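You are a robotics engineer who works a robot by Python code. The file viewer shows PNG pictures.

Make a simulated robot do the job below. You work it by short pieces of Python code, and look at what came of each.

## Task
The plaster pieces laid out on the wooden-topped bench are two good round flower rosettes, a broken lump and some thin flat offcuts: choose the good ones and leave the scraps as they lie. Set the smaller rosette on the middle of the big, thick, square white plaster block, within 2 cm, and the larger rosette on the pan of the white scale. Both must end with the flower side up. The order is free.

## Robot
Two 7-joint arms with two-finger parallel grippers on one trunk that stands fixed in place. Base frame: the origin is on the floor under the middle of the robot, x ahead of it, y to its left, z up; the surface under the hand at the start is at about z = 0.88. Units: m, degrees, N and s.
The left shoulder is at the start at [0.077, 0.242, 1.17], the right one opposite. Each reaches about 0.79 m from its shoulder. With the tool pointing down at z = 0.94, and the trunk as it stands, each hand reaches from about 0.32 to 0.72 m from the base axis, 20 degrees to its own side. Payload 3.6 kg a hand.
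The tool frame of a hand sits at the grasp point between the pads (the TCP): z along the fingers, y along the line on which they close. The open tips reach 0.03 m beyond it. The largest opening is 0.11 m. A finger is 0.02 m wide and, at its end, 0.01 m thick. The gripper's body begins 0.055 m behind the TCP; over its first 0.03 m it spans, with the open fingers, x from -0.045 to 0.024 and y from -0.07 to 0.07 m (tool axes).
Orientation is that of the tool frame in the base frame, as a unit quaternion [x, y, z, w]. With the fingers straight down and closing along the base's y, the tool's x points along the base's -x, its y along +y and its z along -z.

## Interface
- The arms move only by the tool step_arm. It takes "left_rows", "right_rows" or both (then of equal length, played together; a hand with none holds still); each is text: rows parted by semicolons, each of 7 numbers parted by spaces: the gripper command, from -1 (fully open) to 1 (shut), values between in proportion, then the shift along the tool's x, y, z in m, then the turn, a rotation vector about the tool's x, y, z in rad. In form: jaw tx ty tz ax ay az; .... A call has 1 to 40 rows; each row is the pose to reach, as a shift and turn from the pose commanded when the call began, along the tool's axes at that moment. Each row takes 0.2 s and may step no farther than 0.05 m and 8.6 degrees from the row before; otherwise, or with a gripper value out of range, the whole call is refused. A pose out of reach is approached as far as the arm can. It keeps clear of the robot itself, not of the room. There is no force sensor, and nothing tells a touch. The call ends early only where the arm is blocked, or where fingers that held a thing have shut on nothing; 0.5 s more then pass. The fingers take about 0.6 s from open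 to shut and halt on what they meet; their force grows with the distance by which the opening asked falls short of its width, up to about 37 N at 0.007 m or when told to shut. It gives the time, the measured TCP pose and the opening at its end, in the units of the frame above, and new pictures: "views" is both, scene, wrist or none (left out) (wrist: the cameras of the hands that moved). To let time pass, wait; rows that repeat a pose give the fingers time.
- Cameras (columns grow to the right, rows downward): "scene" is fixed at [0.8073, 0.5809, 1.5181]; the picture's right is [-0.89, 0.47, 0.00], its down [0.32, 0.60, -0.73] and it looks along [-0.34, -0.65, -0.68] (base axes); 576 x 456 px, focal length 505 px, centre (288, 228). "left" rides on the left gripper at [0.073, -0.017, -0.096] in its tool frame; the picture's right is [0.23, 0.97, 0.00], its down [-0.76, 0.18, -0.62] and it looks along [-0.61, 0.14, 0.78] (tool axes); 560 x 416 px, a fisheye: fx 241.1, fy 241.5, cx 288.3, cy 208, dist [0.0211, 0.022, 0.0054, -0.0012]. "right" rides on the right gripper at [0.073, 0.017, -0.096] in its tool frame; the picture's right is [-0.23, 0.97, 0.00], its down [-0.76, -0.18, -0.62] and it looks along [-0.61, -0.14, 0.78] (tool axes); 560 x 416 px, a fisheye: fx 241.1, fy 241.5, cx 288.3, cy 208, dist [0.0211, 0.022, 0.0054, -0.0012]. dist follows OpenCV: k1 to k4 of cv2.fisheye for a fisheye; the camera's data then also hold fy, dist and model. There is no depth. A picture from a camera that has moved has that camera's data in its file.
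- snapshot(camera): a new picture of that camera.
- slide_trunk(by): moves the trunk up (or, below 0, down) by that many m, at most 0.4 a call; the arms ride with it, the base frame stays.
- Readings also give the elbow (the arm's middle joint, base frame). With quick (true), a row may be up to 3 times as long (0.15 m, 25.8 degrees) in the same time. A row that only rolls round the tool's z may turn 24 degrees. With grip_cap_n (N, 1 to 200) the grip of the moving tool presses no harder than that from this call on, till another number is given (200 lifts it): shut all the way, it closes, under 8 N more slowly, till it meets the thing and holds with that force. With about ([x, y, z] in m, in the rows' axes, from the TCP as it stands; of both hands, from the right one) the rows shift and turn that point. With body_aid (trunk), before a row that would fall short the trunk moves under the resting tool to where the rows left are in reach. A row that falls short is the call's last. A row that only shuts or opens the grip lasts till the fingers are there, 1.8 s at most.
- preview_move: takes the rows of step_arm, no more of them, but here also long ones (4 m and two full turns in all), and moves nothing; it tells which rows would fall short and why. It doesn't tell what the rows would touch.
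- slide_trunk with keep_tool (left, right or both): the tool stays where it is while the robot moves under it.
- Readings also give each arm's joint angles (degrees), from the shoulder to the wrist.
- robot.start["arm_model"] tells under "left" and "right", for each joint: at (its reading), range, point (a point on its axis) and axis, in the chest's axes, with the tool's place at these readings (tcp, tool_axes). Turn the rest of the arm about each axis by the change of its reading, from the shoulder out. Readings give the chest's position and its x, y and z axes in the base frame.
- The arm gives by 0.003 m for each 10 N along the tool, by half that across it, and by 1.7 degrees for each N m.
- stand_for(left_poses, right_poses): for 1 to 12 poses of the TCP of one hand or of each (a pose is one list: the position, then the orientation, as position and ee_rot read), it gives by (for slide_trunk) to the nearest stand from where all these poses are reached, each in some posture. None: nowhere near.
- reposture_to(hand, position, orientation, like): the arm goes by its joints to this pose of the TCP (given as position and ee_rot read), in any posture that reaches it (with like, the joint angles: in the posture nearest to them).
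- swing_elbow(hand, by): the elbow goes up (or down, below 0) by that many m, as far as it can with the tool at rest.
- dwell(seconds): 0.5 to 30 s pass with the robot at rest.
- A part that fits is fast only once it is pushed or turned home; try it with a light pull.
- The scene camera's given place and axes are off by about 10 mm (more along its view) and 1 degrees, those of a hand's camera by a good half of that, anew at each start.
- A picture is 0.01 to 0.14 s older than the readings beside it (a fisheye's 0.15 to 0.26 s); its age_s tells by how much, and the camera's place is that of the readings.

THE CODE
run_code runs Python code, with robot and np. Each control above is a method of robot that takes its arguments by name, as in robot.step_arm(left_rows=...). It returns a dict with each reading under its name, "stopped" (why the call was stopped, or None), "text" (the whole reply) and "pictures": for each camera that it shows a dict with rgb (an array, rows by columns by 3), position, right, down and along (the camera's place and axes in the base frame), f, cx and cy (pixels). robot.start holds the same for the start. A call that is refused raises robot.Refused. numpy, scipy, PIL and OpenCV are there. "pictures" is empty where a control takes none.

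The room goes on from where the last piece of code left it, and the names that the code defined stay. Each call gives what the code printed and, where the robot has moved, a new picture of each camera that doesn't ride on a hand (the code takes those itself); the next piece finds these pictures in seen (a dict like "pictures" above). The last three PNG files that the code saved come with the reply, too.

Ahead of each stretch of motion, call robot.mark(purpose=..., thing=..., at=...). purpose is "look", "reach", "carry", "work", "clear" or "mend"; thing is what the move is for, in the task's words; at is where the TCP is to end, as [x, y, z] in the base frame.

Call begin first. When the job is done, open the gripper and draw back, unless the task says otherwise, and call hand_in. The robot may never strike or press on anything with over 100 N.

Request:
begin()

```text
The code runs in /workdir/runs/start0.
clock: 0.0
left_position: [0.4638, 0.1272, 1.1922]
left_ee_rot: [-0.001, 1.0, 0.0, 0.0]
left_opening: 0.1099
left_joint angles: [135.9, 29.3, -100.9, 93.3, 162.0, -118.3, 102.7]
left_elbow: [0.3109, 0.3679, 1.3381]
right_position: [0.5019, -0.235, 1.1522]
right_ee_rot: [-0.001, 1.0, -0.001, 0.0]
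right_opening: 0.1101
right_joint angles: [124.0, 42.9, -94.0, 92.2, 154.4, -127.8, 96.2]
right_elbow: [0.3023, -0.4339, 1.2715]
trunk travel left (down, up): [-0.286, 0.477]
chest position: [0.0577, -0.0003, 1.1732]
chest axes: [[0.9871, 0.0, -0.1604], [0.0, 1.0, 0.0], [0.1604, 0.0, 0.9871]]
at 0 s; pictures: scene
```

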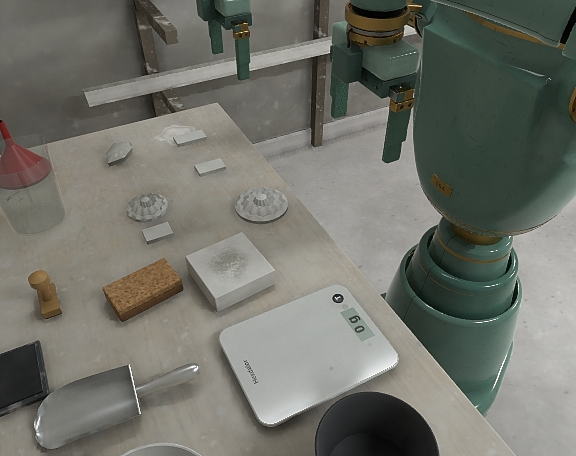

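```python
from PIL import Image
import cv2
print(robot.start.keys())
P={}
for c in ['scene','left','right']:
    r=robot.snapshot(camera=c)
    p=r['pictures'][c]; P[c]=p
    print(c,{k:v for k,v in p.items() if k!='rgb'})
def save(rgb,name,s=2,box=None):
    im=Image.fromarray(np.asarray(rgb).astype(np.uint8))
    if box: im=im.crop(box)
    im.resize((im.width*s,im.height*s),Image.BICUBIC).save(name)
save(P['scene']['rgb'],'s.png',2)
save(P['left']['rgb'],'l.png',2)
save(P['right']['rgb'],'r.png',2)
print(robot.start['arm_model'])
```

```text
dict_keys(['stopped', 'text', 'clock', 'left_position', 'left_ee_rot', 'left_opening', 'left_joint angles', 'left_elbow', 'right_position', 'right_ee_rot', 'right_opening', 'right_joint angles', 'right_elbow', 'trunk travel left (down, up)', 'chest position', 'chest axes', 'pictures', 'arm_model'])
scene {'position': array([0.8073, 0.5809, 1.5181]), 'right': array([-0.8852,  0.4652,  0.    ]), 'down': array([ 0.3161,  0.6016, -0.7336]), 'along': array([-0.3412, -0.6494, -0.6796]), 'f': 505.0, 'cx': 288.0, 'cy': 228.0, 'age_s': 0.033}
left {'position': array([0.3904, 0.1107, 1.2884]), 'right': array([-2.288e-01,  9.735e-01, -2.000e-04]), 'down': array([0.7614, 0.179 , 0.6232]), 'along': array([ 0.6067,  0.1423, -0.7821]), 'f': 241.1, 'cx': 288.3, 'cy': 208.0, 'fy': 241.5, 'dist': array([ 0.0211,  0.022 ,  0.0054, -0.0012]), 'model': 'fisheye', 'age_s': 0.214}
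right {'position': array([ 0.4294, -0.2168,  1.2468]), 'right': array([ 0.2257,  0.9742, -0.002 ]), 'down': array([ 0.7618, -0.1752,  0.6236]), 'along': array([ 0.6072, -0.1424, -0.7817]), 'f': 241.1, 'cx': 288.3, 'cy': 208.0, 'fy': 241.5, 'dist': array([ 0.0211,  0.022 ,  0.0054, -0.0012]), 'model': 'fisheye', 'age_s': 0.249}
{'left': {'at': [135.95, 29.27, -100.88, 93.33, 162.05, -118.28, 102.68], 'range': [[-66.0, 170.0], [-23.0, 147.0], [-147.0, 147.0], [2.0, 144.0], [-164.0, 164.0], [-164.0, 164.0], [-172.0, 172.0]], 'point': [[0.0193, 0.1737, 0.0002], [0.0193, 0.2418, 0.0002], [0.076, 0.2875, 0.0589], [0.2221, 0.3694, 0.2021], [0.2805, 0.3007, 0.2371], [0.3654, 0.1277, 0.2718], [0.3742, 0.1277, 0.2175]], 'axis': [[0.0, -1.0, 0.0], [-0.7191, 0.0, 0.6949], [-0.6062, -0.489, -0.6272], [0.642, 0.1646, -0.7488], [-0.4334, 0.8835, -0.1774], [-0.9145, 0.1893, 0.3577], [-0.1609, 0.0003, 0.987]], 'slides': [False, False, False, False, False, False, False], 'tcp': [0.3959, 0.1276, 0.0843], 'tool_axes': [[-0.987, -0.0011, -0.1609], [-0.001, 1.0, -0.0004], [0.1609, -0.0003, -0.987]]}, 'right': {'at': [124.05, 42.9, -94.01, 92.24, 154.37, -127.81, 96.21], 'range': [[-66.0, 170.0], [-23.0, 147.0], [-147.0, 147.0], [2.0, 144.0], [-164.0, 164.0], [-164.0, 164.0], [-172.0, 172.0]], 'point': [[0.0193, -0.1736, 0.0002], [0.0193, -0.2417, 0.0002], [0.0761, -0.3054, 0.0386], [0.2261, -0.4327, 0.1377], [0.2977, -0.382, 0.1782], [0.4108, -0.2338, 0.2382], [0.4197, -0.2338, 0.1839]], 'axis': [[0.0, -1.0, 0.0], [0.5604, 0.0, -0.8283], [0.6067, -0.6807, 0.4105], [-0.5195, 0.0513, 0.8529], [0.5775, 0.7568, 0.3062], [0.9303, 0.0944, -0.3544], [0.1618, -0.001, -0.9868]], 'slides': [False, False, False, False, False, False, False], 'tcp': [0.4415, -0.2339, 0.0507], 'tool_axes': [[-0.9868, -0.0014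, -0.1618], [-0.0012, 1.0, -0.0012], [0.1618, -0.001, -0.9868]]}}
at 0 s; pictures: s.png, l.png, r.png
```

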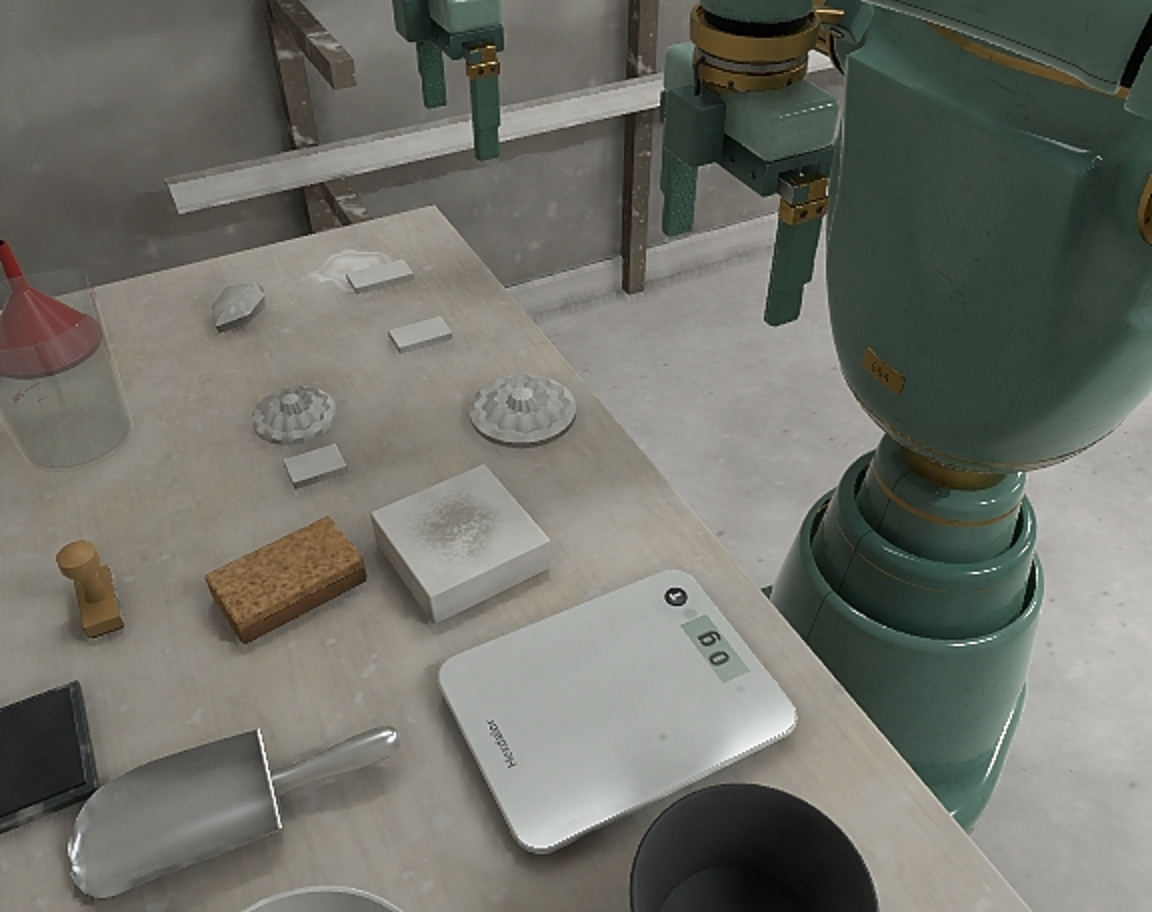

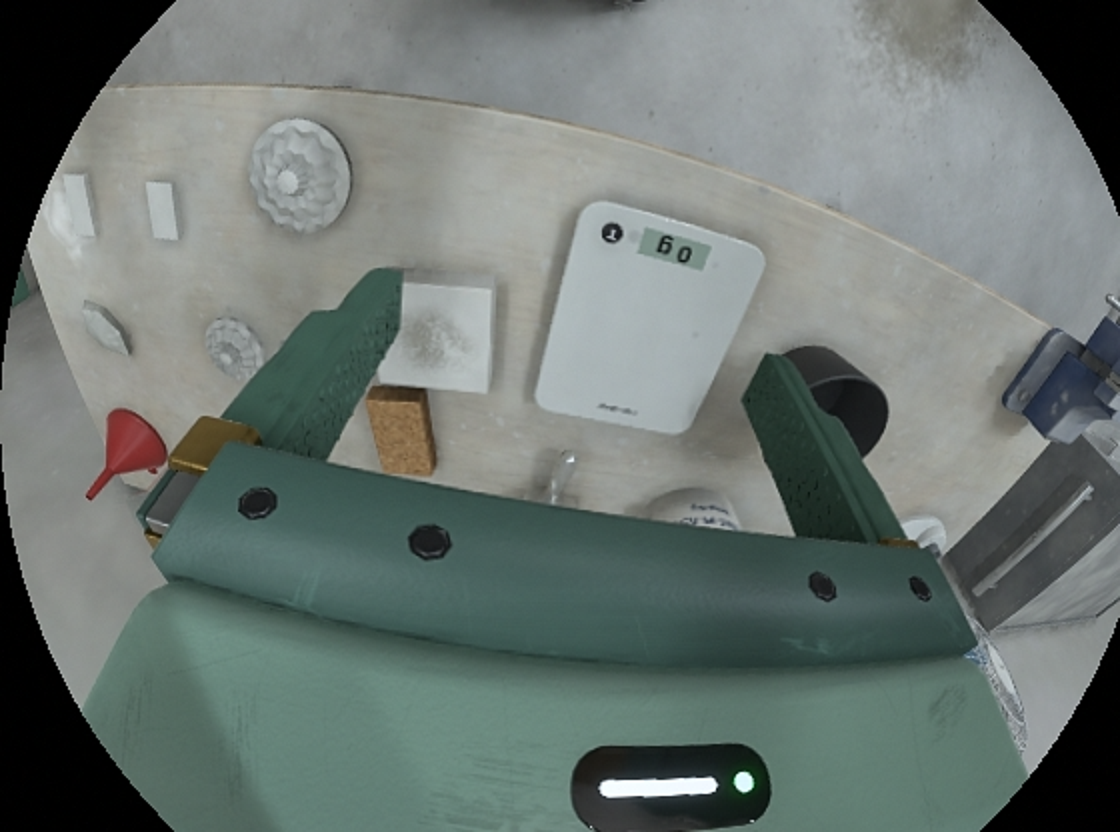

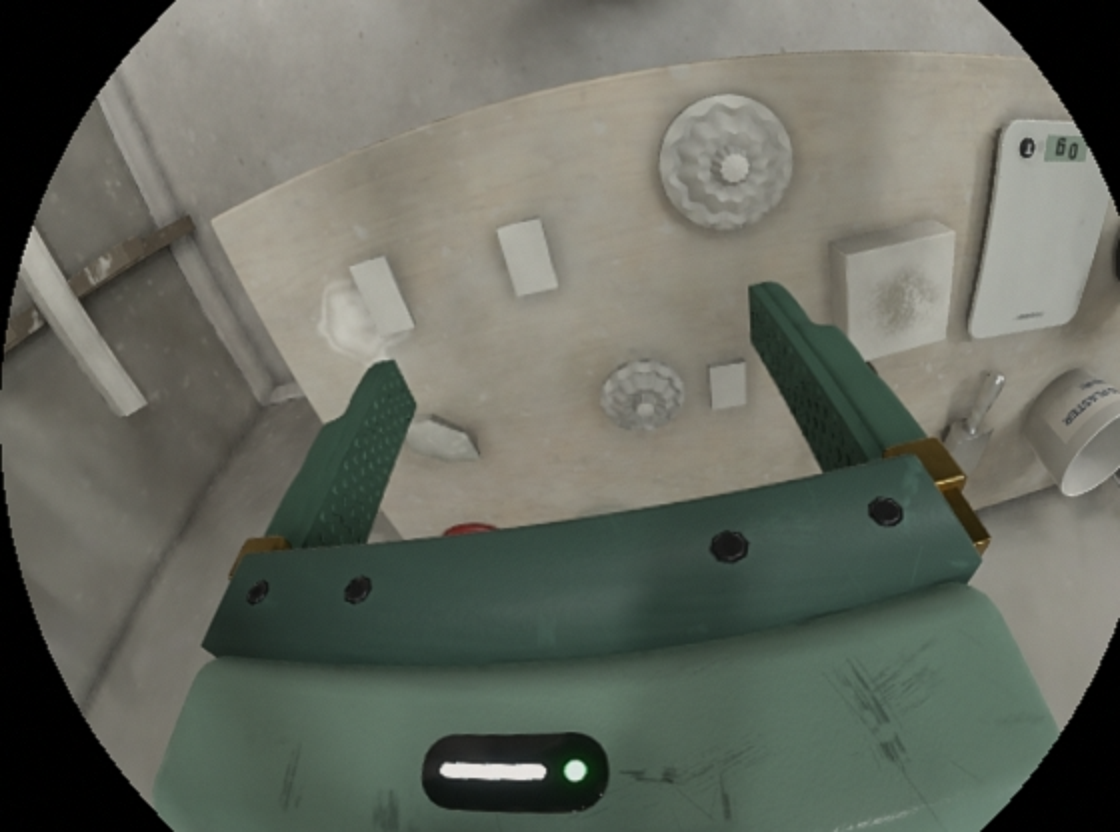

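```python
def ray(p,u,v):
    if 'dist' in p and p.get('model')=='fisheye':
        K=np.array([[p['f'],0,p['cx']],[0,p['fy'],p['cy']],[0,0,1.]])
        xd=(u-p['cx'])/p['f']; yd=(v-p['cy'])/p['fy']; rd=np.hypot(xd,yd); th=rd
        k=p['dist']
        for i in range(30):
            f=th*(1+k[0]*th**2+k[1]*th**4+k[2]*th**6+k[3]*th**8)-rd
            df=1+3*k[0]*th**2+5*k[1]*th**4+7*k[2]*th**6+9*k[3]*th**8
            th-=f/df
        s=np.sin(th)/max(rd,1e-9)
        d=np.array([xd*s,yd*s,np.cos(th)])
    else:
        d=np.array([(u-p['cx'])/p['f'],(v-p['cy'])/p['f'],1.]); d/=np.linalg.norm(d)
    return np.array(p['position']), d[0]*np.array(p['right'])+d[1]*np.array(p['down'])+d[2]*np.array(p['along'])
def onz(p,u,v,z):
    o,d=ray(p,u,v); return o+d*(z-o[2])/d[2]
def proj(p,X):
    X=np.atleast_2d(X)-np.array(p['position'])
    x=X@np.array(p['right']); y=X@np.array(p['down']); z=X@np.array(p['along'])
    if p.get('model')=='fisheye':
        r=np.hypot(x,y); th=np.arctan2(r,z); k=p['dist']
        td=th*(1+k[0]*th**2+k[1]*th**4+k[2]*th**6+k[3]*th**8)
        return np.c_[p['cx']+p['f']*td*x/r,p['cy']+p['fy']*td*y/r]
    return np.c_[p['cx']+p['f']*x/z,p['cy']+p['f']*y/z]
def tri(obs):
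    A=np.zeros((3,3));b=np.zeros(3)
    for p,u,v in obs:
        o,d=ray(p,u,v); M=np.eye(3)-np.outer(d,d); A+=M; b+=M@o
    X=np.linalg.solve(A,b)
    return X,[np.round(proj(p,X)[0]-[u,v],1) for p,u,v in obs]
save(P['scene']['rgb'],'s.png',6,(110,170,310,320))
save(P['left']['rgb'],'l.png',6,(90,50,260,210))
save(P['right']['rgb'],'r.png',6,(290,40,490,225))
```

```text
at 0 s; pictures: s.png, l.png, r.png
```

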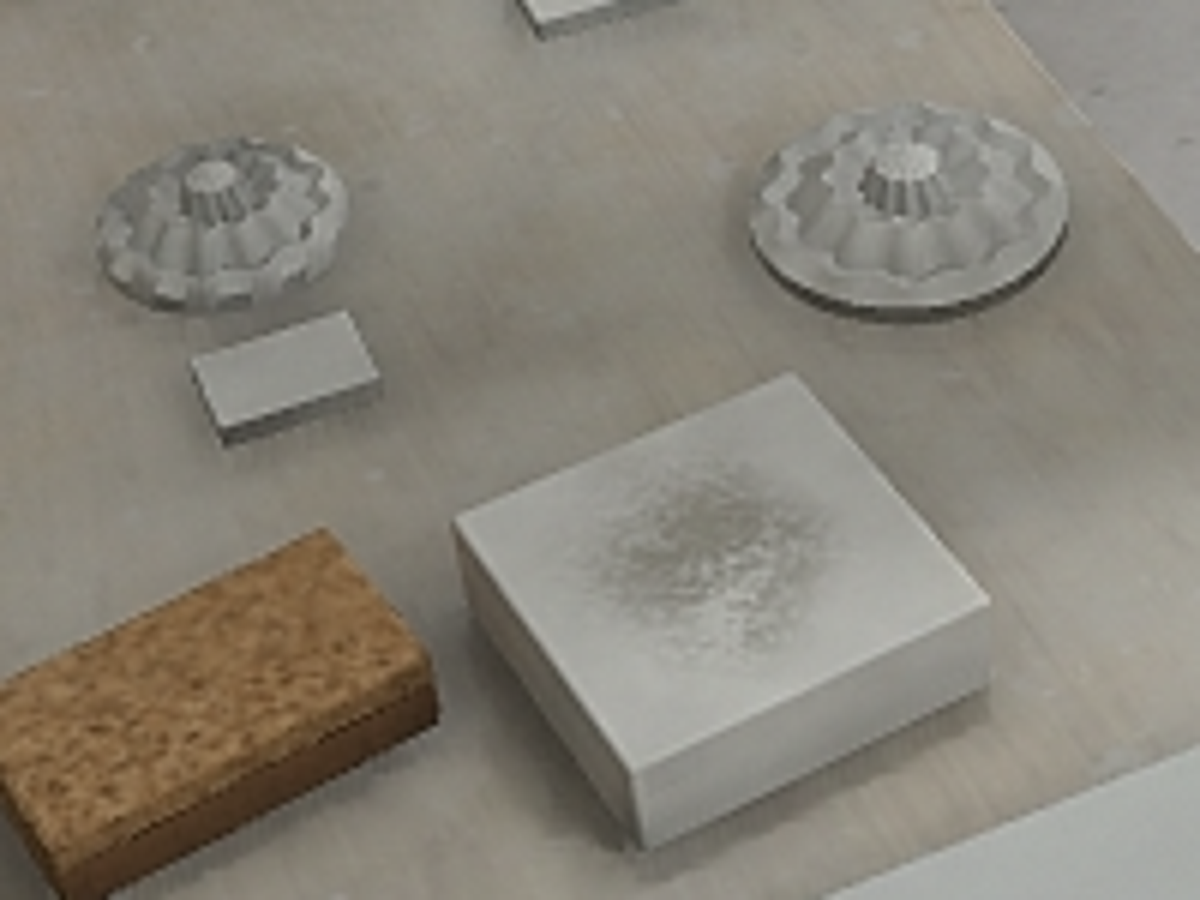

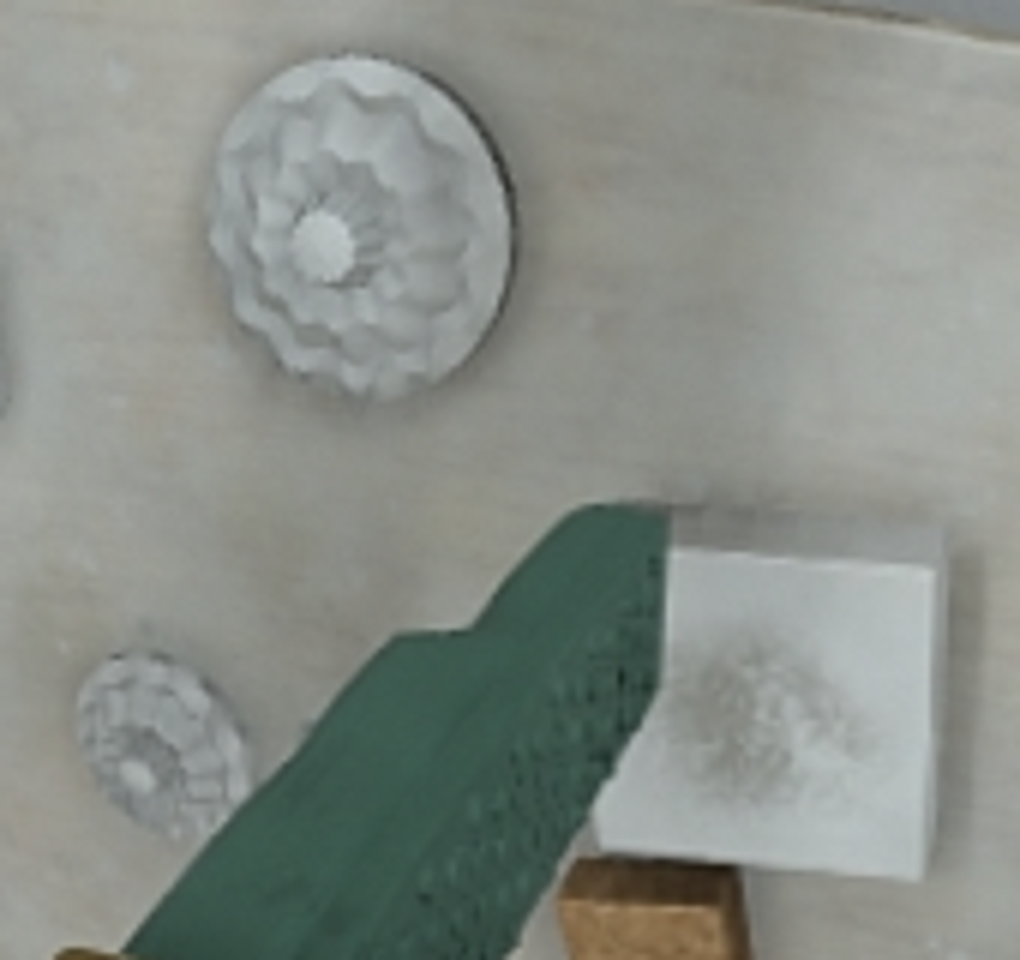

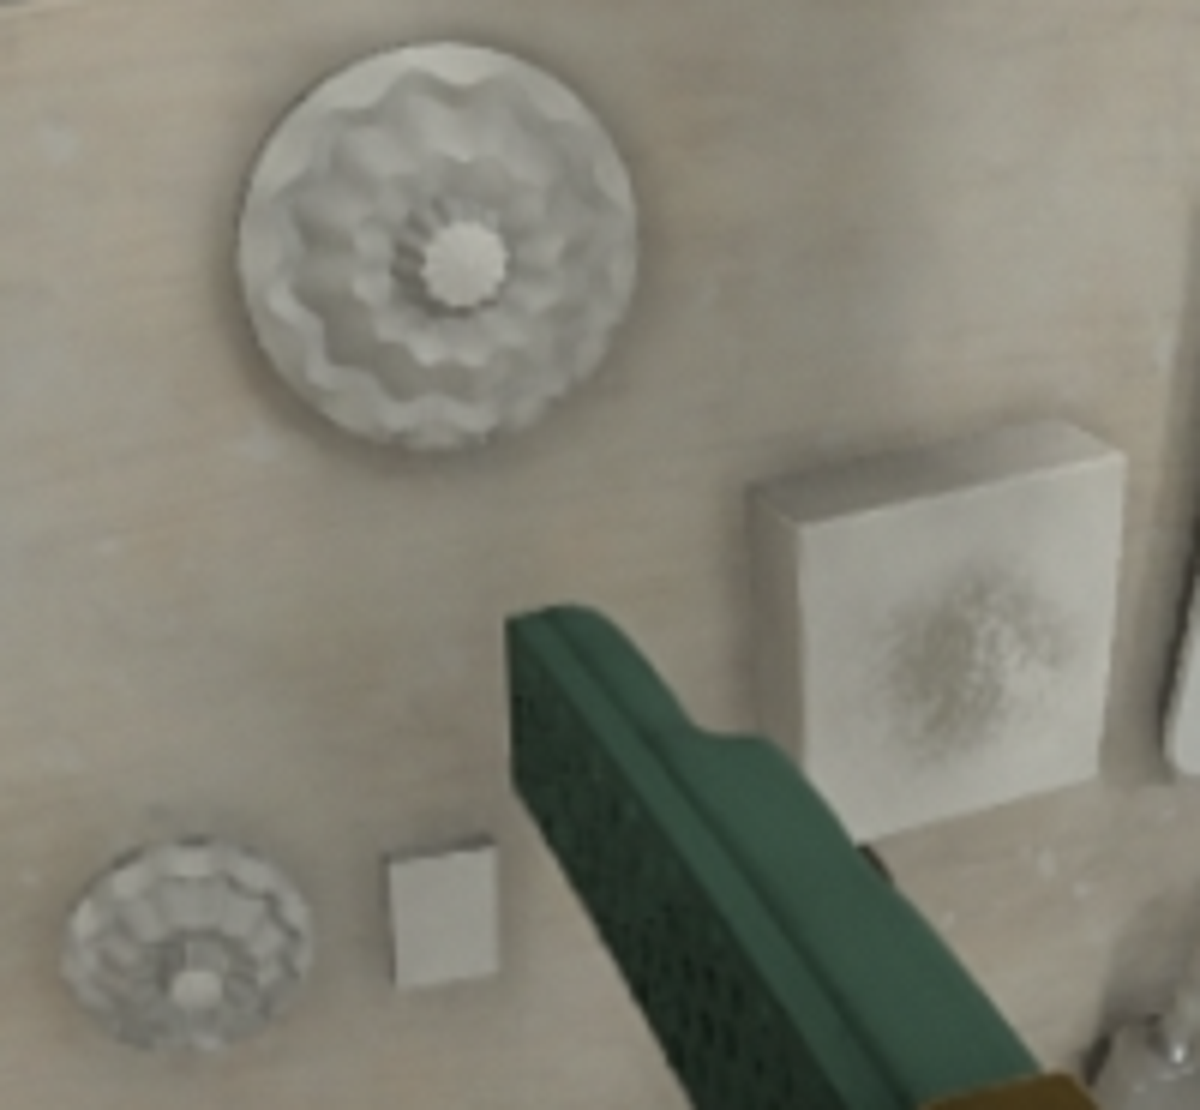

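```python
S=lambda x,y:(P['scene'],110+x/6,170+y/6)
L=lambda x,y:(P['left'],90+x/6,50+y/6)
R=lambda x,y:(P['right'],290+x/6,40+y/6)
S2=lambda x,y:(P['scene'],x/2,y/2)
L2=lambda x,y:(P['left'],x/2,y/2)
R2=lambda x,y:(P['right'],x/2,y/2)
pts={
'bigknob':[S(907,160),L(324,246),R(466,264)],
'smallknob':[S(211,175),L(136,775),R(198,988)],
'blk near-right':[S(790,373),R(802,527)],
'blk near-left':[S(988,601),L(936,568),R(1125,456)],
'blk far-left':[S(636,773),L(921,879),R(1097,775)],
'blk far-right':[S(455,521),L(602,848)],
'blk near-left bottom':[S(988,686),L(948,525),R(1058,420)],
'off near-right':[S(346,311),R(389,860)],
'off near-left':[S(380,375),R(496,846)],
'off far-left':[S(222,429),R(498,971)],
'off far-right':[S(191,359),R(397,990)],
'T':[S2(676,597),L2(612,233),R2(1028,148)],
'table corner':[S2(435,205),R2(211,219)],
'dot':[S2(662,737),L2(695,335)],
}
for k,o in pts.items():
    X,e=tri(o); print(k,X.round(4),e)
    if len(o)==3: print('    LR',tri(o[1:])[0].round(4),tri(o[1:])[1])
```

```text
bigknob [ 0.5018 -0.1181  0.8972] [array([-1.4, -0.4]), array([0.4, 0.9]), array([ 0. , -2.5])]
    LR [ 0.5029 -0.119   0.8974] [array([-0.1,  1.5]), array([-0.5, -1.7])]
smallknob [ 0.7027 -0.2158  0.8989] [array([-1.3, -1.3]), array([0.7, 0.3]), array([-0.1, -1.6])]
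    LR [ 0.7024 -0.2164  0.9013] [array([-0.1,  0.7]), array([-0.3, -0.8])]
blk near-right [ 0.5803 -0.032   0.908 ] [array([-1.4, -0.2]), array([ 0.6, -1.4])]
blk near-left [0.5692 0.0765 0.907 ] [array([-1.3,  0.5]), array([-0.8,  0.6]), array([ 0.9, -1.9])]
    LR [0.5717 0.0773 0.9035] [array([-0.2,  1.2]), array([-0.2, -1.2])]
blk far-left [0.6769 0.0871 0.9081] [array([-2. , -0.1]), array([-0.2, -0.3]), array([ 0.9, -1.2])]
    LR [0.6802 0.0874 0.9056] [array([-0.1,  0.3]), array([-0.1, -0.3])]
blk far-right [ 0.6864 -0.0199  0.9091] [array([-0.9, -0.7]), array([ 0.7, -0.5])]
blk near-left bottom [0.5698 0.0762 0.873 ] [array([-1.3,  0. ]), array([-0.1,  0.7]), array([ 0.4, -1.8])]
    LR [0.5713 0.0761 0.8717] [array([-0.2,  1.1]), array([-0.2, -1.2])]
off near-right [ 0.6816 -0.1502  0.8815] [array([-1.3, -0.5]), array([ 0.4, -1.2])]
off near-left [ 0.6821 -0.1161  0.8827] [array([-1.6, -0.6]), array([ 0.5, -1.5])]
off far-left [ 0.7314 -0.1161  0.8823] [array([-1.6, -0.7]), array([ 0.5, -1.4])]
off far-right [ 0.7312 -0.1506  0.8827] [array([-1.6, -0.8]), array([ 0.5, -1.5])]
T [0.5019 0.1657 0.8923] [array([-1.2,  0.7]), array([-0.9,  0.5]), array([ 1.1, -1.7])]
    LR [0.5039 0.1676 0.888 ] [array([-0.3,  1.1]), array([-0.1, -1.1])]
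table corner [ 0.421  -0.5579  0.8658] [array([-1.6, -0.7]), array([ 0.6, -2.3])]
dot [0.5753 0.2688 0.8946] [array([0., 0.]), array([-0.1,  0. ])]
at 0 s; pictures: none, as the robot has not moved
```

```python
from scipy.spatial.transform import Rotation as Rot
from PIL import ImageDraw
st=robot.start
def overlay(p,Xs,name,s=6,box=None):
    im=Image.fromarray(np.asarray(p['rgb']).astype(np.uint8))
    if box is None: box=(0,0,im.width,im.height)
    im=im.crop(box); im=im.resize((im.width*s,im.height*s),Image.BICUBIC); d=ImageDraw.Draw(im)
    for u,v in proj(p,np.array(Xs)):
        x=(u-box[0])*s;y=(v-box[1])*s; d.ellipse([x-2,y-2,x+2,y+2],fill=(255,0,0))
    im.save(name)
def tips(r,h):
    Rm=Rot.from_quat(r[h+'_ee_rot']).as_matrix(); o=r[h+'_opening']/2
    return [np.array(r[h+'_position'])+Rm@np.array([a*0.01,b*o,0.03]) for b in(-1,1) for a in (-1,1)]
overlay(P['right'],tips(st,'right'),'r.png',5,(160,120,420,260))
overlay(P['left'],tips(st,'left'),'l.png',5,(160,120,420,260))
overlay(P['scene'],tips(st,'left')+tips(st,'right'),'s.png',5,(190,0,430,180))
for z in (0.872,0.877):
    pp=np.array([onz(*R(*q),z) for q in [(238,250),(440,42),(637,235),(300,100),(575,100),(290,385)]])
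    A=np.c_[2*pp[:,:2],np.ones(len(pp))]; c=np.linalg.lstsq(A,(pp[:,:2]**2).sum(1),rcond=None)[0]; print('big',c[:2],2*np.sqrt(c[2]+c[0]**2+c[1]**2))
    pp=np.array([onz(*R(*q),z) for q in [(62,960),(200,838),(314,935),(100,870),(285,870),(280,1010),(100,1025)]])
    A=np.c_[2*pp[:,:2],np.ones(len(pp))]; c=np.linalg.lstsq(A,(pp[:,:2]**2).sum(1),rcond=None)[0]; print('small',c[:2],2*np.sqrt(c[2]+c[0]**2+c[1]**2))
def Q(yaw): return (Rot.from_euler('z',yaw,degrees=True)*Rot.from_quat([0,1,0,0])).as_quat().tolist()
for yaw in (-60,-30,0,30,60,90):
    print(yaw, robot.stand_for(right_poses=[[0.702,-0.216,0.903]+Q(yaw),[0.628,0.028,0.94]+Q(yaw)])['text'])
    print('   L',robot.stand_for(left_poses=[[0.502,-0.118,0.903]+Q(yaw),[0.59,0.23,0.925]+Q(yaw)])['text'])
    print('   R',robot.stand_for(right_poses=[[0.502,-0.118,0.903]+Q(yaw),[0.59,0.23,0.925]+Q(yaw)])['text'])
```

```text
big [ 0.50695433 -0.11729219] 0.10689909878943926
small [ 0.71084321 -0.21714056] 0.0833552025343886
big [ 0.50591972 -0.11861967] 0.10547301689523418
small [ 0.70708863 -0.21713602] 0.08224320676952825
-60 by: None
   L by: -0.2
   R by: None
-30 by: None
   L by: -0.2
   R by: None
0 by: -0.2
   L by: -0.2
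   R by: None
30 by: -0.2
   L by: -0.2
   R by: None
60 by: -0.2
   L by: -0.2
   R by: None
90 by: -0.2
   L by: -0.2
   R by: None
at 0 s; pictures: scene, r.png, l.png, s.png
```

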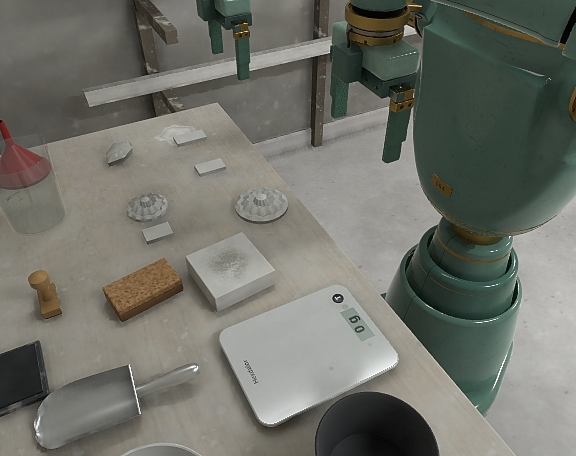

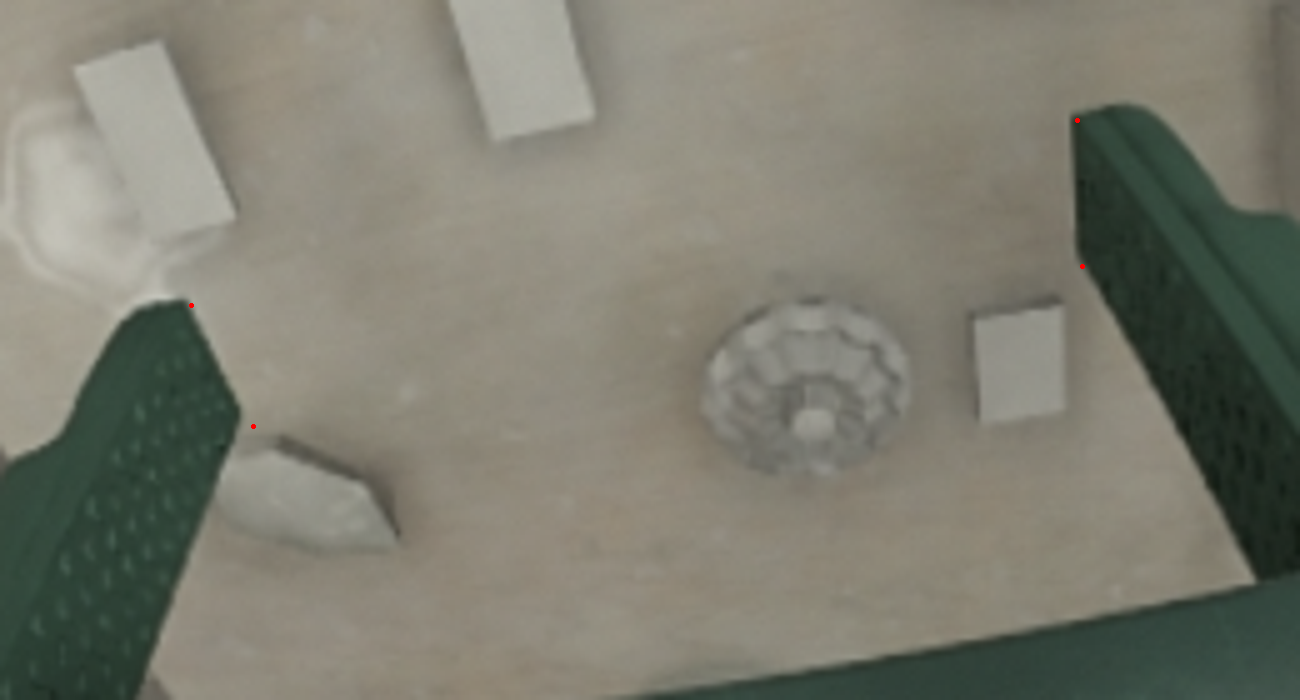

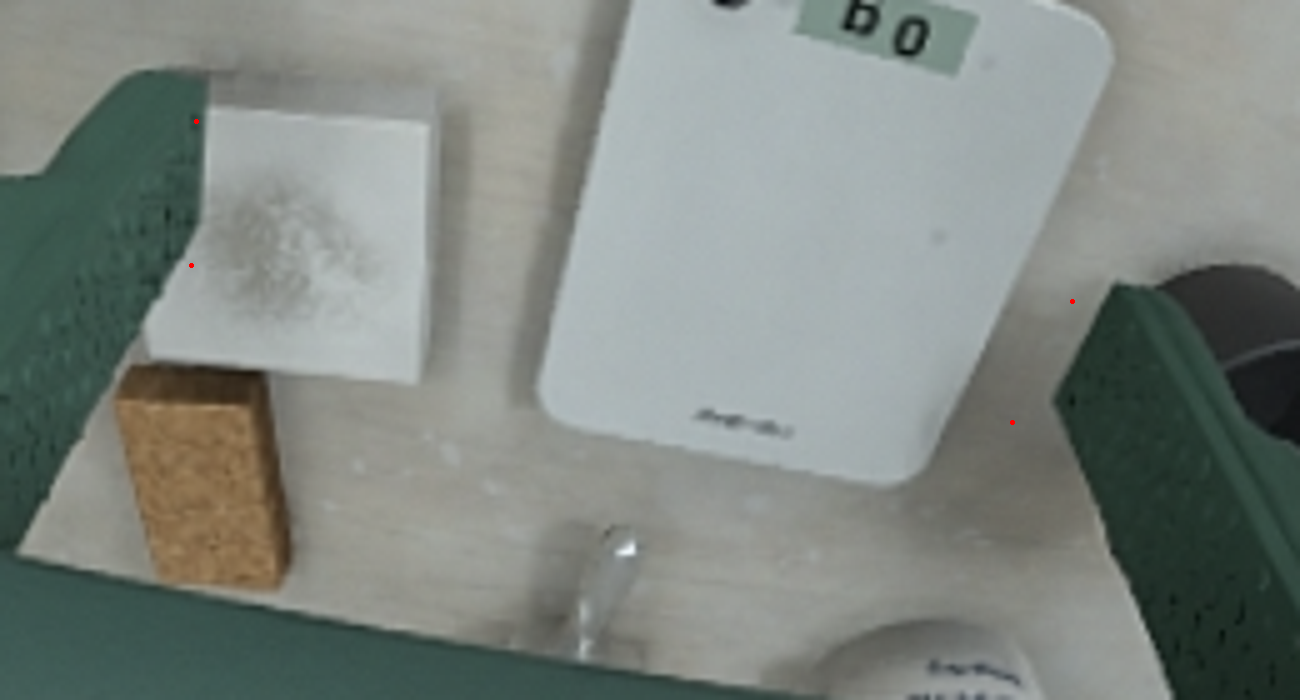

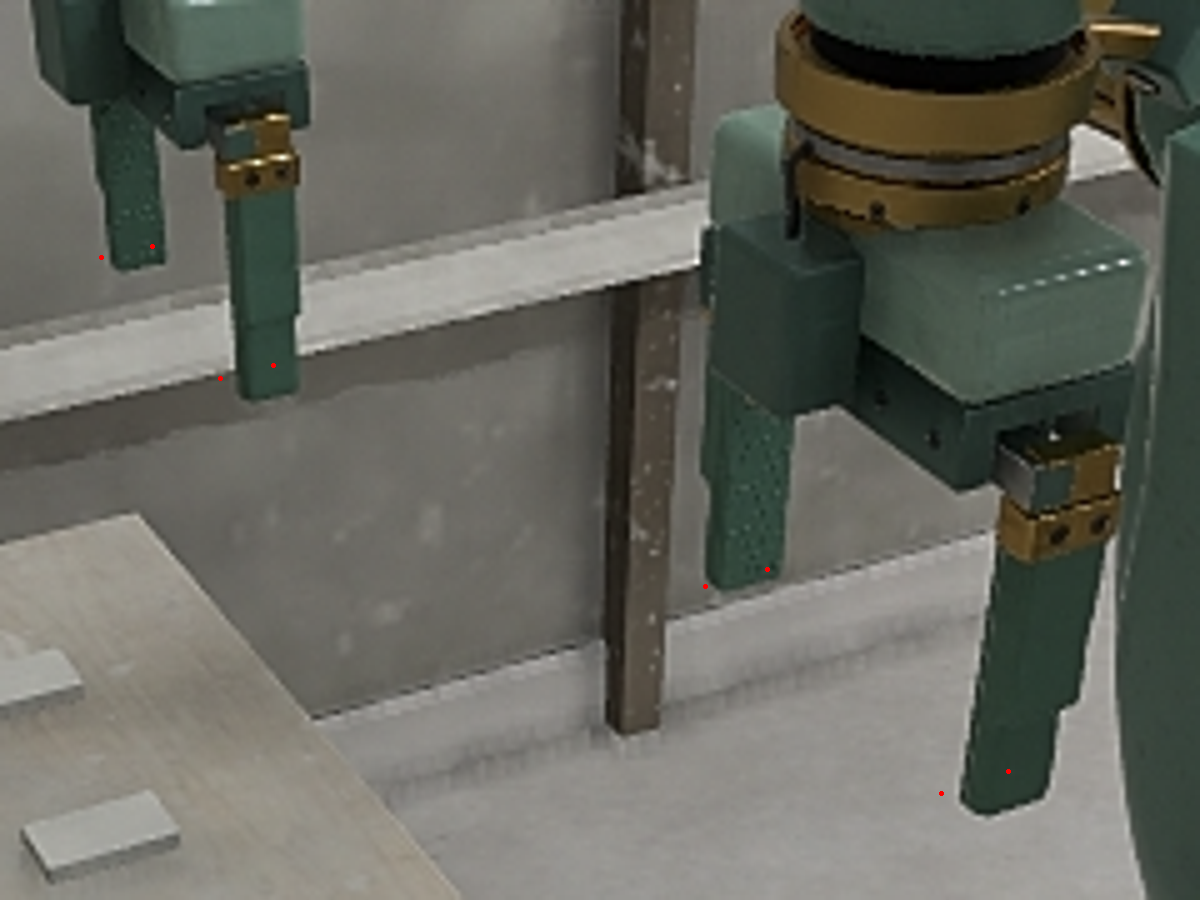

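```python
save(P['scene']['rgb'],'s.png',6,(90,95,260,190))
save(P['left']['rgb'],'l.png',8,(10,70,130,190))
save(P['right']['rgb'],'r.png',6,(95,95,295,240))
```

```text
at 0 s; pictures: s.png, l.png, r.png
```

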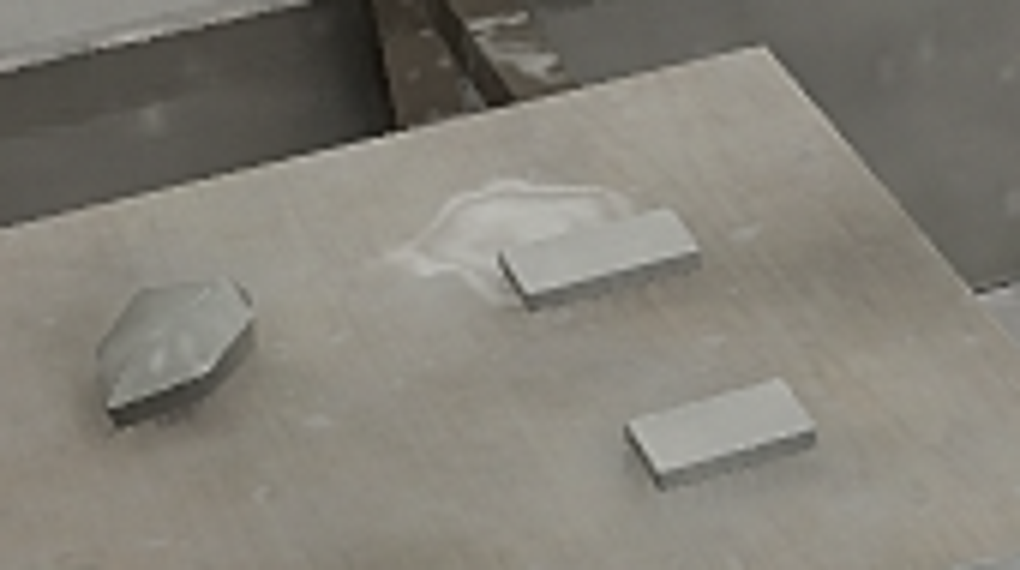

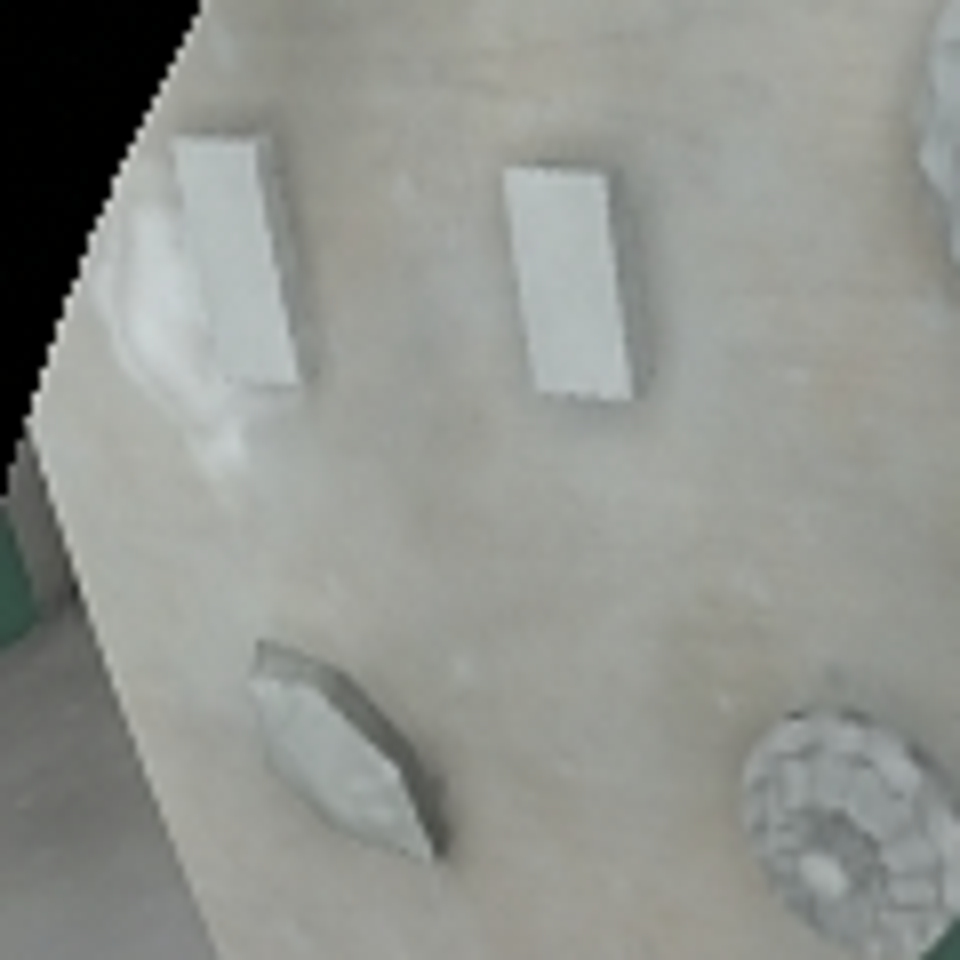

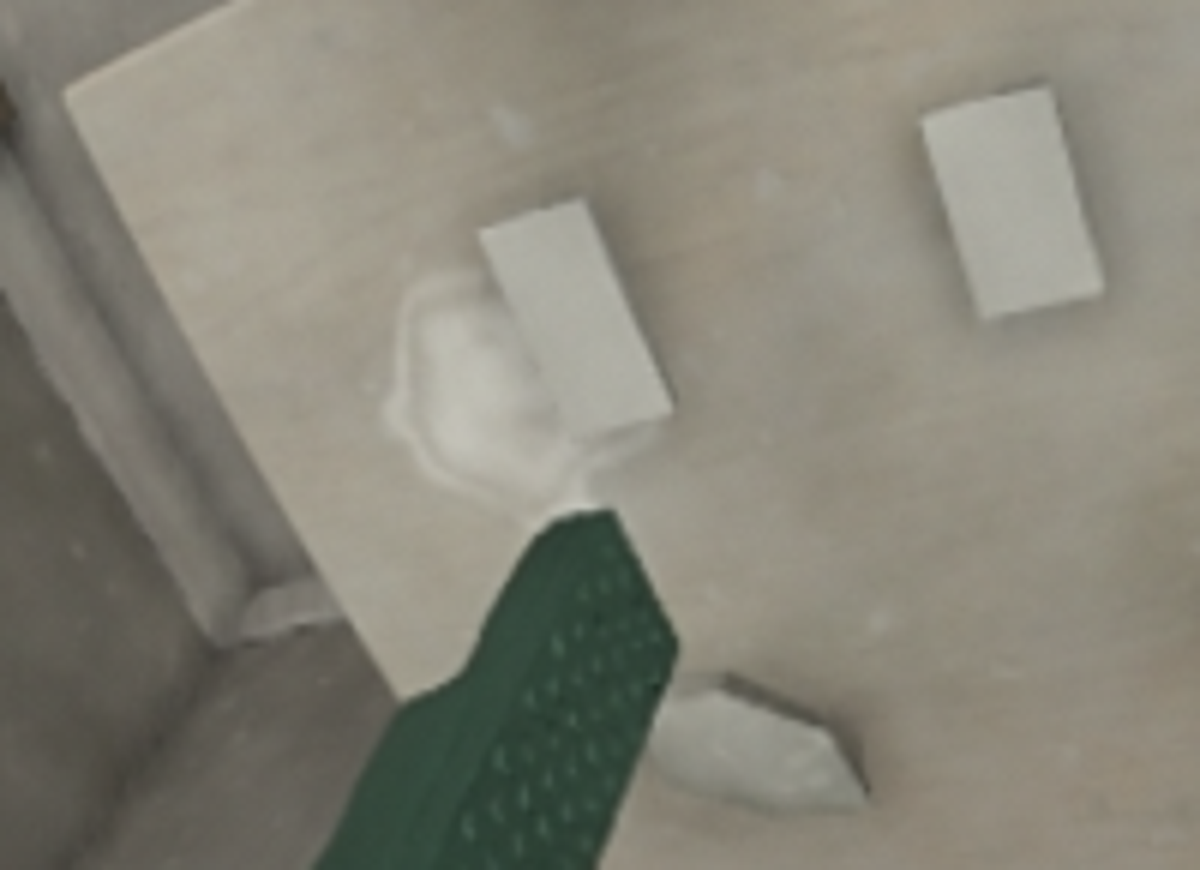

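```python
from scipy.optimize import least_squares
for c in P: P[c]['cam']=c
mk=lambda p,x0,y0,s:(lambda x,y:(p,x0+x/s,y0+y/s))
S3=mk(P['scene'],90,95,6);L3=mk(P['left'],10,70,8);R3=mk(P['right'],95,95,6)
pts.update({
'table corner':[S3(764,45),R3(64,95)],
'o2 nr':[S3(781,377),L3(502,168),R3(920,119)],
'o2 nl':[S3(816,426),L3(607,175),R3(1050,86)],
'o2 fl':[S3(659,475),L3(634,401),R3(1105,292)],
'o2 fr':[S3(625,423),L3(537,392),R3(981,320)],
'o3 nr':[S3(670,207),L3(173,139),R3(478,232)],
'o3 nl':[S3(700,249),L3(257,140),R3(584,199)],
'o3 fl':[S3(528,297),L3(298,385),R3(674,411)],
'lump':[S3(108,408),L3(433,862),R3(866,803)],
'spot1':[S3(316,421),L3(463,665),R3(880,622)],
'spot2':[S3(712,340),L3(405,187),R3(768,183)],
'spot3':[S3(746,232),R3(511,125)],
'spot4':[S(908,39),L(117,75),R(58,143)],
})
Rt=mk(P['right'],160,120,5);Lt=mk(P['left'],160,120,5);St=mk(P['scene'],190,0,5)
# tip corners: (hand, reading, a (tool x), b (tool y), obs)
tipobs=[('right',st,-1,-1,R3(680,648)),('right',st,1,-1,R3(611,509)),('right',st,-1,1,R(513,782)),('right',st,1,1,R(505,619)),
('left',st,-1,-1,L(661,686)),('left',st,1,-1,L(670,508)),('left',st,-1,1,Lt(1053,402)),('left',st,1,1,Lt(1115,282)),
('right',st,-1,-1,St(115,271)),('right',st,1,-1,St(166,262)),('left',st,-1,-1,St(722,591)),('left',st,1,-1,St(783,575))]
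ontable=['table corner','spot1','spot2','spot3','spot4','blk near-left bottom']
def corr(p,c):
    M=np.c_[p['right'],p['down'],p['along']]
    M2=M@Rot.from_rotvec(c[:3]).as_matrix()
    q=dict(p); q['position']=np.array(p['position'])+M@c[3:]; q['right'],q['down'],q['along']=M2.T
    return q
cams=['scene','left','right']
def BA(verbose=True):
    global C,PT,zt
    names=list(pts)
    x0=np.r_[np.zeros(18),0.875,0.01,0.03,np.concatenate([tri(pts[k])[0] for k in names])]
    def res(x):
        Cc={c:x[6*i:6*i+6] for i,c in enumerate(cams)}; cache={}
        def cp(p):
            if id(p) not in cache: cache[id(p)]=corr(p,Cc[p['cam']])
            return cache[id(p)]
        r=[]
        for c,s in zip(cams,(1,.6,.6)):
            r+=list(Cc[c][:3]/(np.radians(0.8)*s))+list(Cc[c][3:]/(0.008*s))
        r+=[(x[19]-0.01)/0.0005,(x[20]-0.03)/0.0007]
        X=x[21:].reshape(-1,3)
        for k,Xk in zip(names,X):
            sg=0.6 if k.startswith('spot') or k in('T','dot','lump') else 0.35
            for p,u,v in pts[k]: r+=list((proj(cp(p),Xk)[0]-[u,v])/sg)
            if k in ontable: r.append((Xk[2]-x[18])/0.0003)
        for pre in ('blk','off','o2','o3'):
            zz=np.array([Xk[2] for k,Xk in zip(names,X) if k.startswith(pre) and 'bottom' not in k]); r+=list((zz-zz.mean())/0.0003)
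        for h,rd,a,b,(p,u,v) in tipobs:
            Xk=np.array(rd[h+'_position'])+Rot.from_quat(rd[h+'_ee_rot']).apply([a*x[19],b*rd[h+'_opening']/2,x[20]])
            r+=list((proj(cp(p),Xk)[0]-[u,v])/0.7)
        return np.array(r)
    s=least_squares(res,x0,x_scale=0.01)
    x=s.x; sd=np.sqrt(np.diag(np.linalg.inv(s.jac.T@s.jac)))
    C={c:x[6*i:6*i+6] for i,c in enumerate(cams)}; PT=dict(zip(names,x[21:].reshape(-1,3))); zt=x[18]
    print('cost',2*s.cost,len(s.fun)-len(x),'table',zt.round(4),sd[18].round(4),'tip',x[19:21].round(4))
    if verbose:
        for c in cams: print(c,np.degrees(C[c][:3]).round(2),C[c][3:].round(4))
        for i,k in enumerate(names): print(k,PT[k].round(4),sd[21+3*i:24+3*i].round(4),[np.round(proj(fix(p),PT[k])[0]-[u,v],1).tolist() for p,u,v in pts[k]])
        print(np.round(s.fun[-2*len(tipobs):]*0.7,1))
fix=lambda p:corr(p,C[p['cam']])
BA()
```

```text
cost 46.87167673517367 104 table 0.879 0.0015 tip [0.0096 0.0299]
scene [ 0.49 -0.5  -0.03] [0.0023 0.004  0.003 ]
left [ 0.22  0.08 -0.39] [-0.0037  0.0037  0.0067]
right [-0.06  0.46  0.  ] [-0.0003  0.0011  0.0001]
bigknob [ 0.5058 -0.1176  0.9029] [0.001  0.0006 0.0013] [[-0.1, 0.3], [-0.3, -0.1], [0.2, -0.0]]
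smallknob [ 0.7055 -0.2135  0.9035] [0.0013 0.001  0.0016] [[0.2, 0.1], [-0.0, 0.2], [-0.1, 0.1]]
blk near-right [ 0.5823 -0.0324  0.9129] [0.0011 0.0007 0.0014] [[0.2, 0.1], [-0.1, 0.1]]
blk near-left [0.5711 0.0754 0.9127] [0.0011 0.0006 0.0014] [[0.2, 0.1], [-0.5, 0.3], [0.3, -0.2]]
blk far-left [0.6776 0.0867 0.9128] [0.0014 0.0007 0.0015] [[-0.3, -0.1], [0.2, -0.1], [0.1, -0.2]]
blk far-right [ 0.6892 -0.0204  0.9129] [0.0014 0.0009 0.0014] [[-0.2, 0.0], [0.1, -0.3]]
blk near-left bottom [0.5718 0.075  0.879 ] [0.0012 0.0007 0.0015] [[0.1, -0.2], [0.2, 0.4], [-0.2, -0.1]]
off near-right [ 0.6835 -0.149   0.8875] [0.0013 0.0009 0.0016] [[0.4, -0.1], [0.0, 0.5]]
off near-left [ 0.684  -0.1153  0.8877] [0.0013 0.0009 0.0016] [[0.0, 0.2], [-0.1, -0.0]]
off far-left [ 0.7332 -0.1149  0.8876] [0.0015 0.001  0.0016] [[0.0, -0.0], [0.0, 0.0]]
off far-right [ 0.7332 -0.1493  0.8877] [0.0015 0.001  0.0016] [[-0.0, 0.1], [-0.1, -0.0]]
T [0.5042 0.1628 0.8979] [0.0012 0.0009 0.0018] [[-0.1, 0.0], [0.0, -0.1], [0.0, 0.0]]
table corner [ 0.43   -0.5478  0.879 ] [0.0014 0.0024 0.0016] [[-0.2, 0.0], [-0.0, -0.1]]
dot [0.5778 0.2643 0.8965] [0.0015 0.0012 0.002 ] [[-0.1, -0.0], [0.1, -0.1]]
o2 nr [ 0.5202 -0.2987  0.8878] [0.0011 0.001  0.0014] [[-0.2, 0.2], [0.2, 0.1], [-0.2, -0.2]]
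o2 nl [ 0.5204 -0.2641  0.8877] [0.001  0.0009 0.0014] [[-0.1, 0.3], [-0.3, -0.0], [0.1, -0.1]]
o2 fl [ 0.5793 -0.2641  0.8876] [0.0011 0.0009 0.0014] [[-0.1, -0.2], [-0.1, -0.1], [0.2, 0.0]]
o2 fr [ 0.5794 -0.2989  0.8876] [0.0011 0.001  0.0014] [[-0.1, -0.1], [-0.1, -0.2], [0.1, 0.1]]
o3 nr [ 0.5149 -0.4283  0.8878] [0.0012 0.0016 0.0017] [[-0.1, -0.0], [0.2, -0.1], [-0.0, 0.0]]
o3 nl [ 0.5154 -0.3936  0.8878] [0.0011 0.0014 0.0017] [[-0.0, 0.1], [-0.3, 0.2], [0.0, -0.2]]
o3 fl [ 0.5839 -0.3942  0.8878] [0.0012 0.0015 0.0017] [[-0.1, -0.4], [0.5, -0.3], [-0.0, 0.2]]
lump [ 0.7407 -0.3898  0.8903] [0.0017 0.002  0.0022] [[-0.0, -0.1], [0.1, -0.3], [0.0, 0.2]]
spot1 [ 0.6748 -0.363   0.879 ] [0.0016 0.0017 0.0015] [[0.0, 0.2], [0.0, 0.3], [-0.2, -0.2]]
spot2 [ 0.529  -0.3458  0.879 ] [0.0013 0.0014 0.0015] [[0.2, -0.0], [0.0, -0.0], [-0.0, 0.2]]
spot3 [ 0.4911 -0.4102  0.879 ] [0.0014 0.0017 0.0015] [[0.0, 0.1], [-0.1, 0.0]]
spot4 [ 0.4642 -0.2067  0.879 ] [0.0011 0.001  0.0015] [[0.2, -0.0], [0.0, 0.1], [-0.0, 0.0]]
[ 0.4 -0.   0.2 -0.2 -0.5  0.5 -0.2 -0.3  0.   0.6  0.1  0.9  0.2 -0.7
  0.2 -0.9  0.9 -0.5  0.3 -0.7 -0.2  0.1 -0.4 -0.1]
at 0 s; pictures: none, as the robot has not moved
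```

```python
def circ(c,r,z,n=48): 
    t=np.linspace(0,2*np.pi,n,endpoint=False); return list(np.c_[c[0]+r*np.cos(t),c[1]+r*np.sin(t),np.full(n,z)])
def fitc(pp):
    A=np.c_[2*pp[:,:2],np.ones(len(pp))]; c=np.linalg.lstsq(A,(pp[:,:2]**2).sum(1),rcond=None)[0]; return c[:2].round(4),round(2*np.sqrt(c[2]+c[0]**2+c[1]**2),4)
oz=lambda o,z:onz(fix(o[0]),o[1],o[2],z)
for z in (0.879,0.884):
    print('big',z,fitc(np.array([oz(R(*q),z) for q in [(238,250),(440,42),(637,235),(300,100),(575,100),(290,385)]])))
    print('small',z,fitc(np.array([oz(R(*q),z) for q in [(62,960),(200,838),(314,935),(100,870),(285,870),(280,1010),(100,1025)]])))
for q in [(672,569),(798,718),(541,850),(440,668),(700,617),(749,672),(724,684),(681,626)]: print('scale',oz(S2(*q),0.897).round(3))
B=PT['bigknob'];Sm=PT['smallknob']
X=circ(B,0.052,0.884)+circ(B,0.010,0.903,16)+circ(Sm,0.04,0.879)+circ(Sm,0.008,0.903,12)
overlay(fix(P['scene']),X,'s.png',8,(120,180,295,230))
overlay(fix(P['right']),X,'r.png',6,(290,40,410,225))
overlay(fix(P['left']),X,'l.png',7,(90,50,190,200))
```

```text
big 0.879 (array([ 0.5071, -0.1166]), np.float64(0.1054))
small 0.879 (array([ 0.7083, -0.214 ]), np.float64(0.0821))
big 0.884 (array([ 0.506, -0.118]), np.float64(0.104))
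small 0.884 (array([ 0.7045, -0.214 ]), np.float64(0.081))
scale [0.491 0.136 0.897]
scale [0.485 0.296 0.897]
scale [0.688 0.299 0.897]
scale [0.693 0.139 0.897]
scale [0.498 0.188 0.897]
scale [0.493 0.248 0.897]
scale [0.515 0.248 0.897]
scale [0.515 0.188 0.897]
at 0 s; pictures: s.png, r.png, l.png
```

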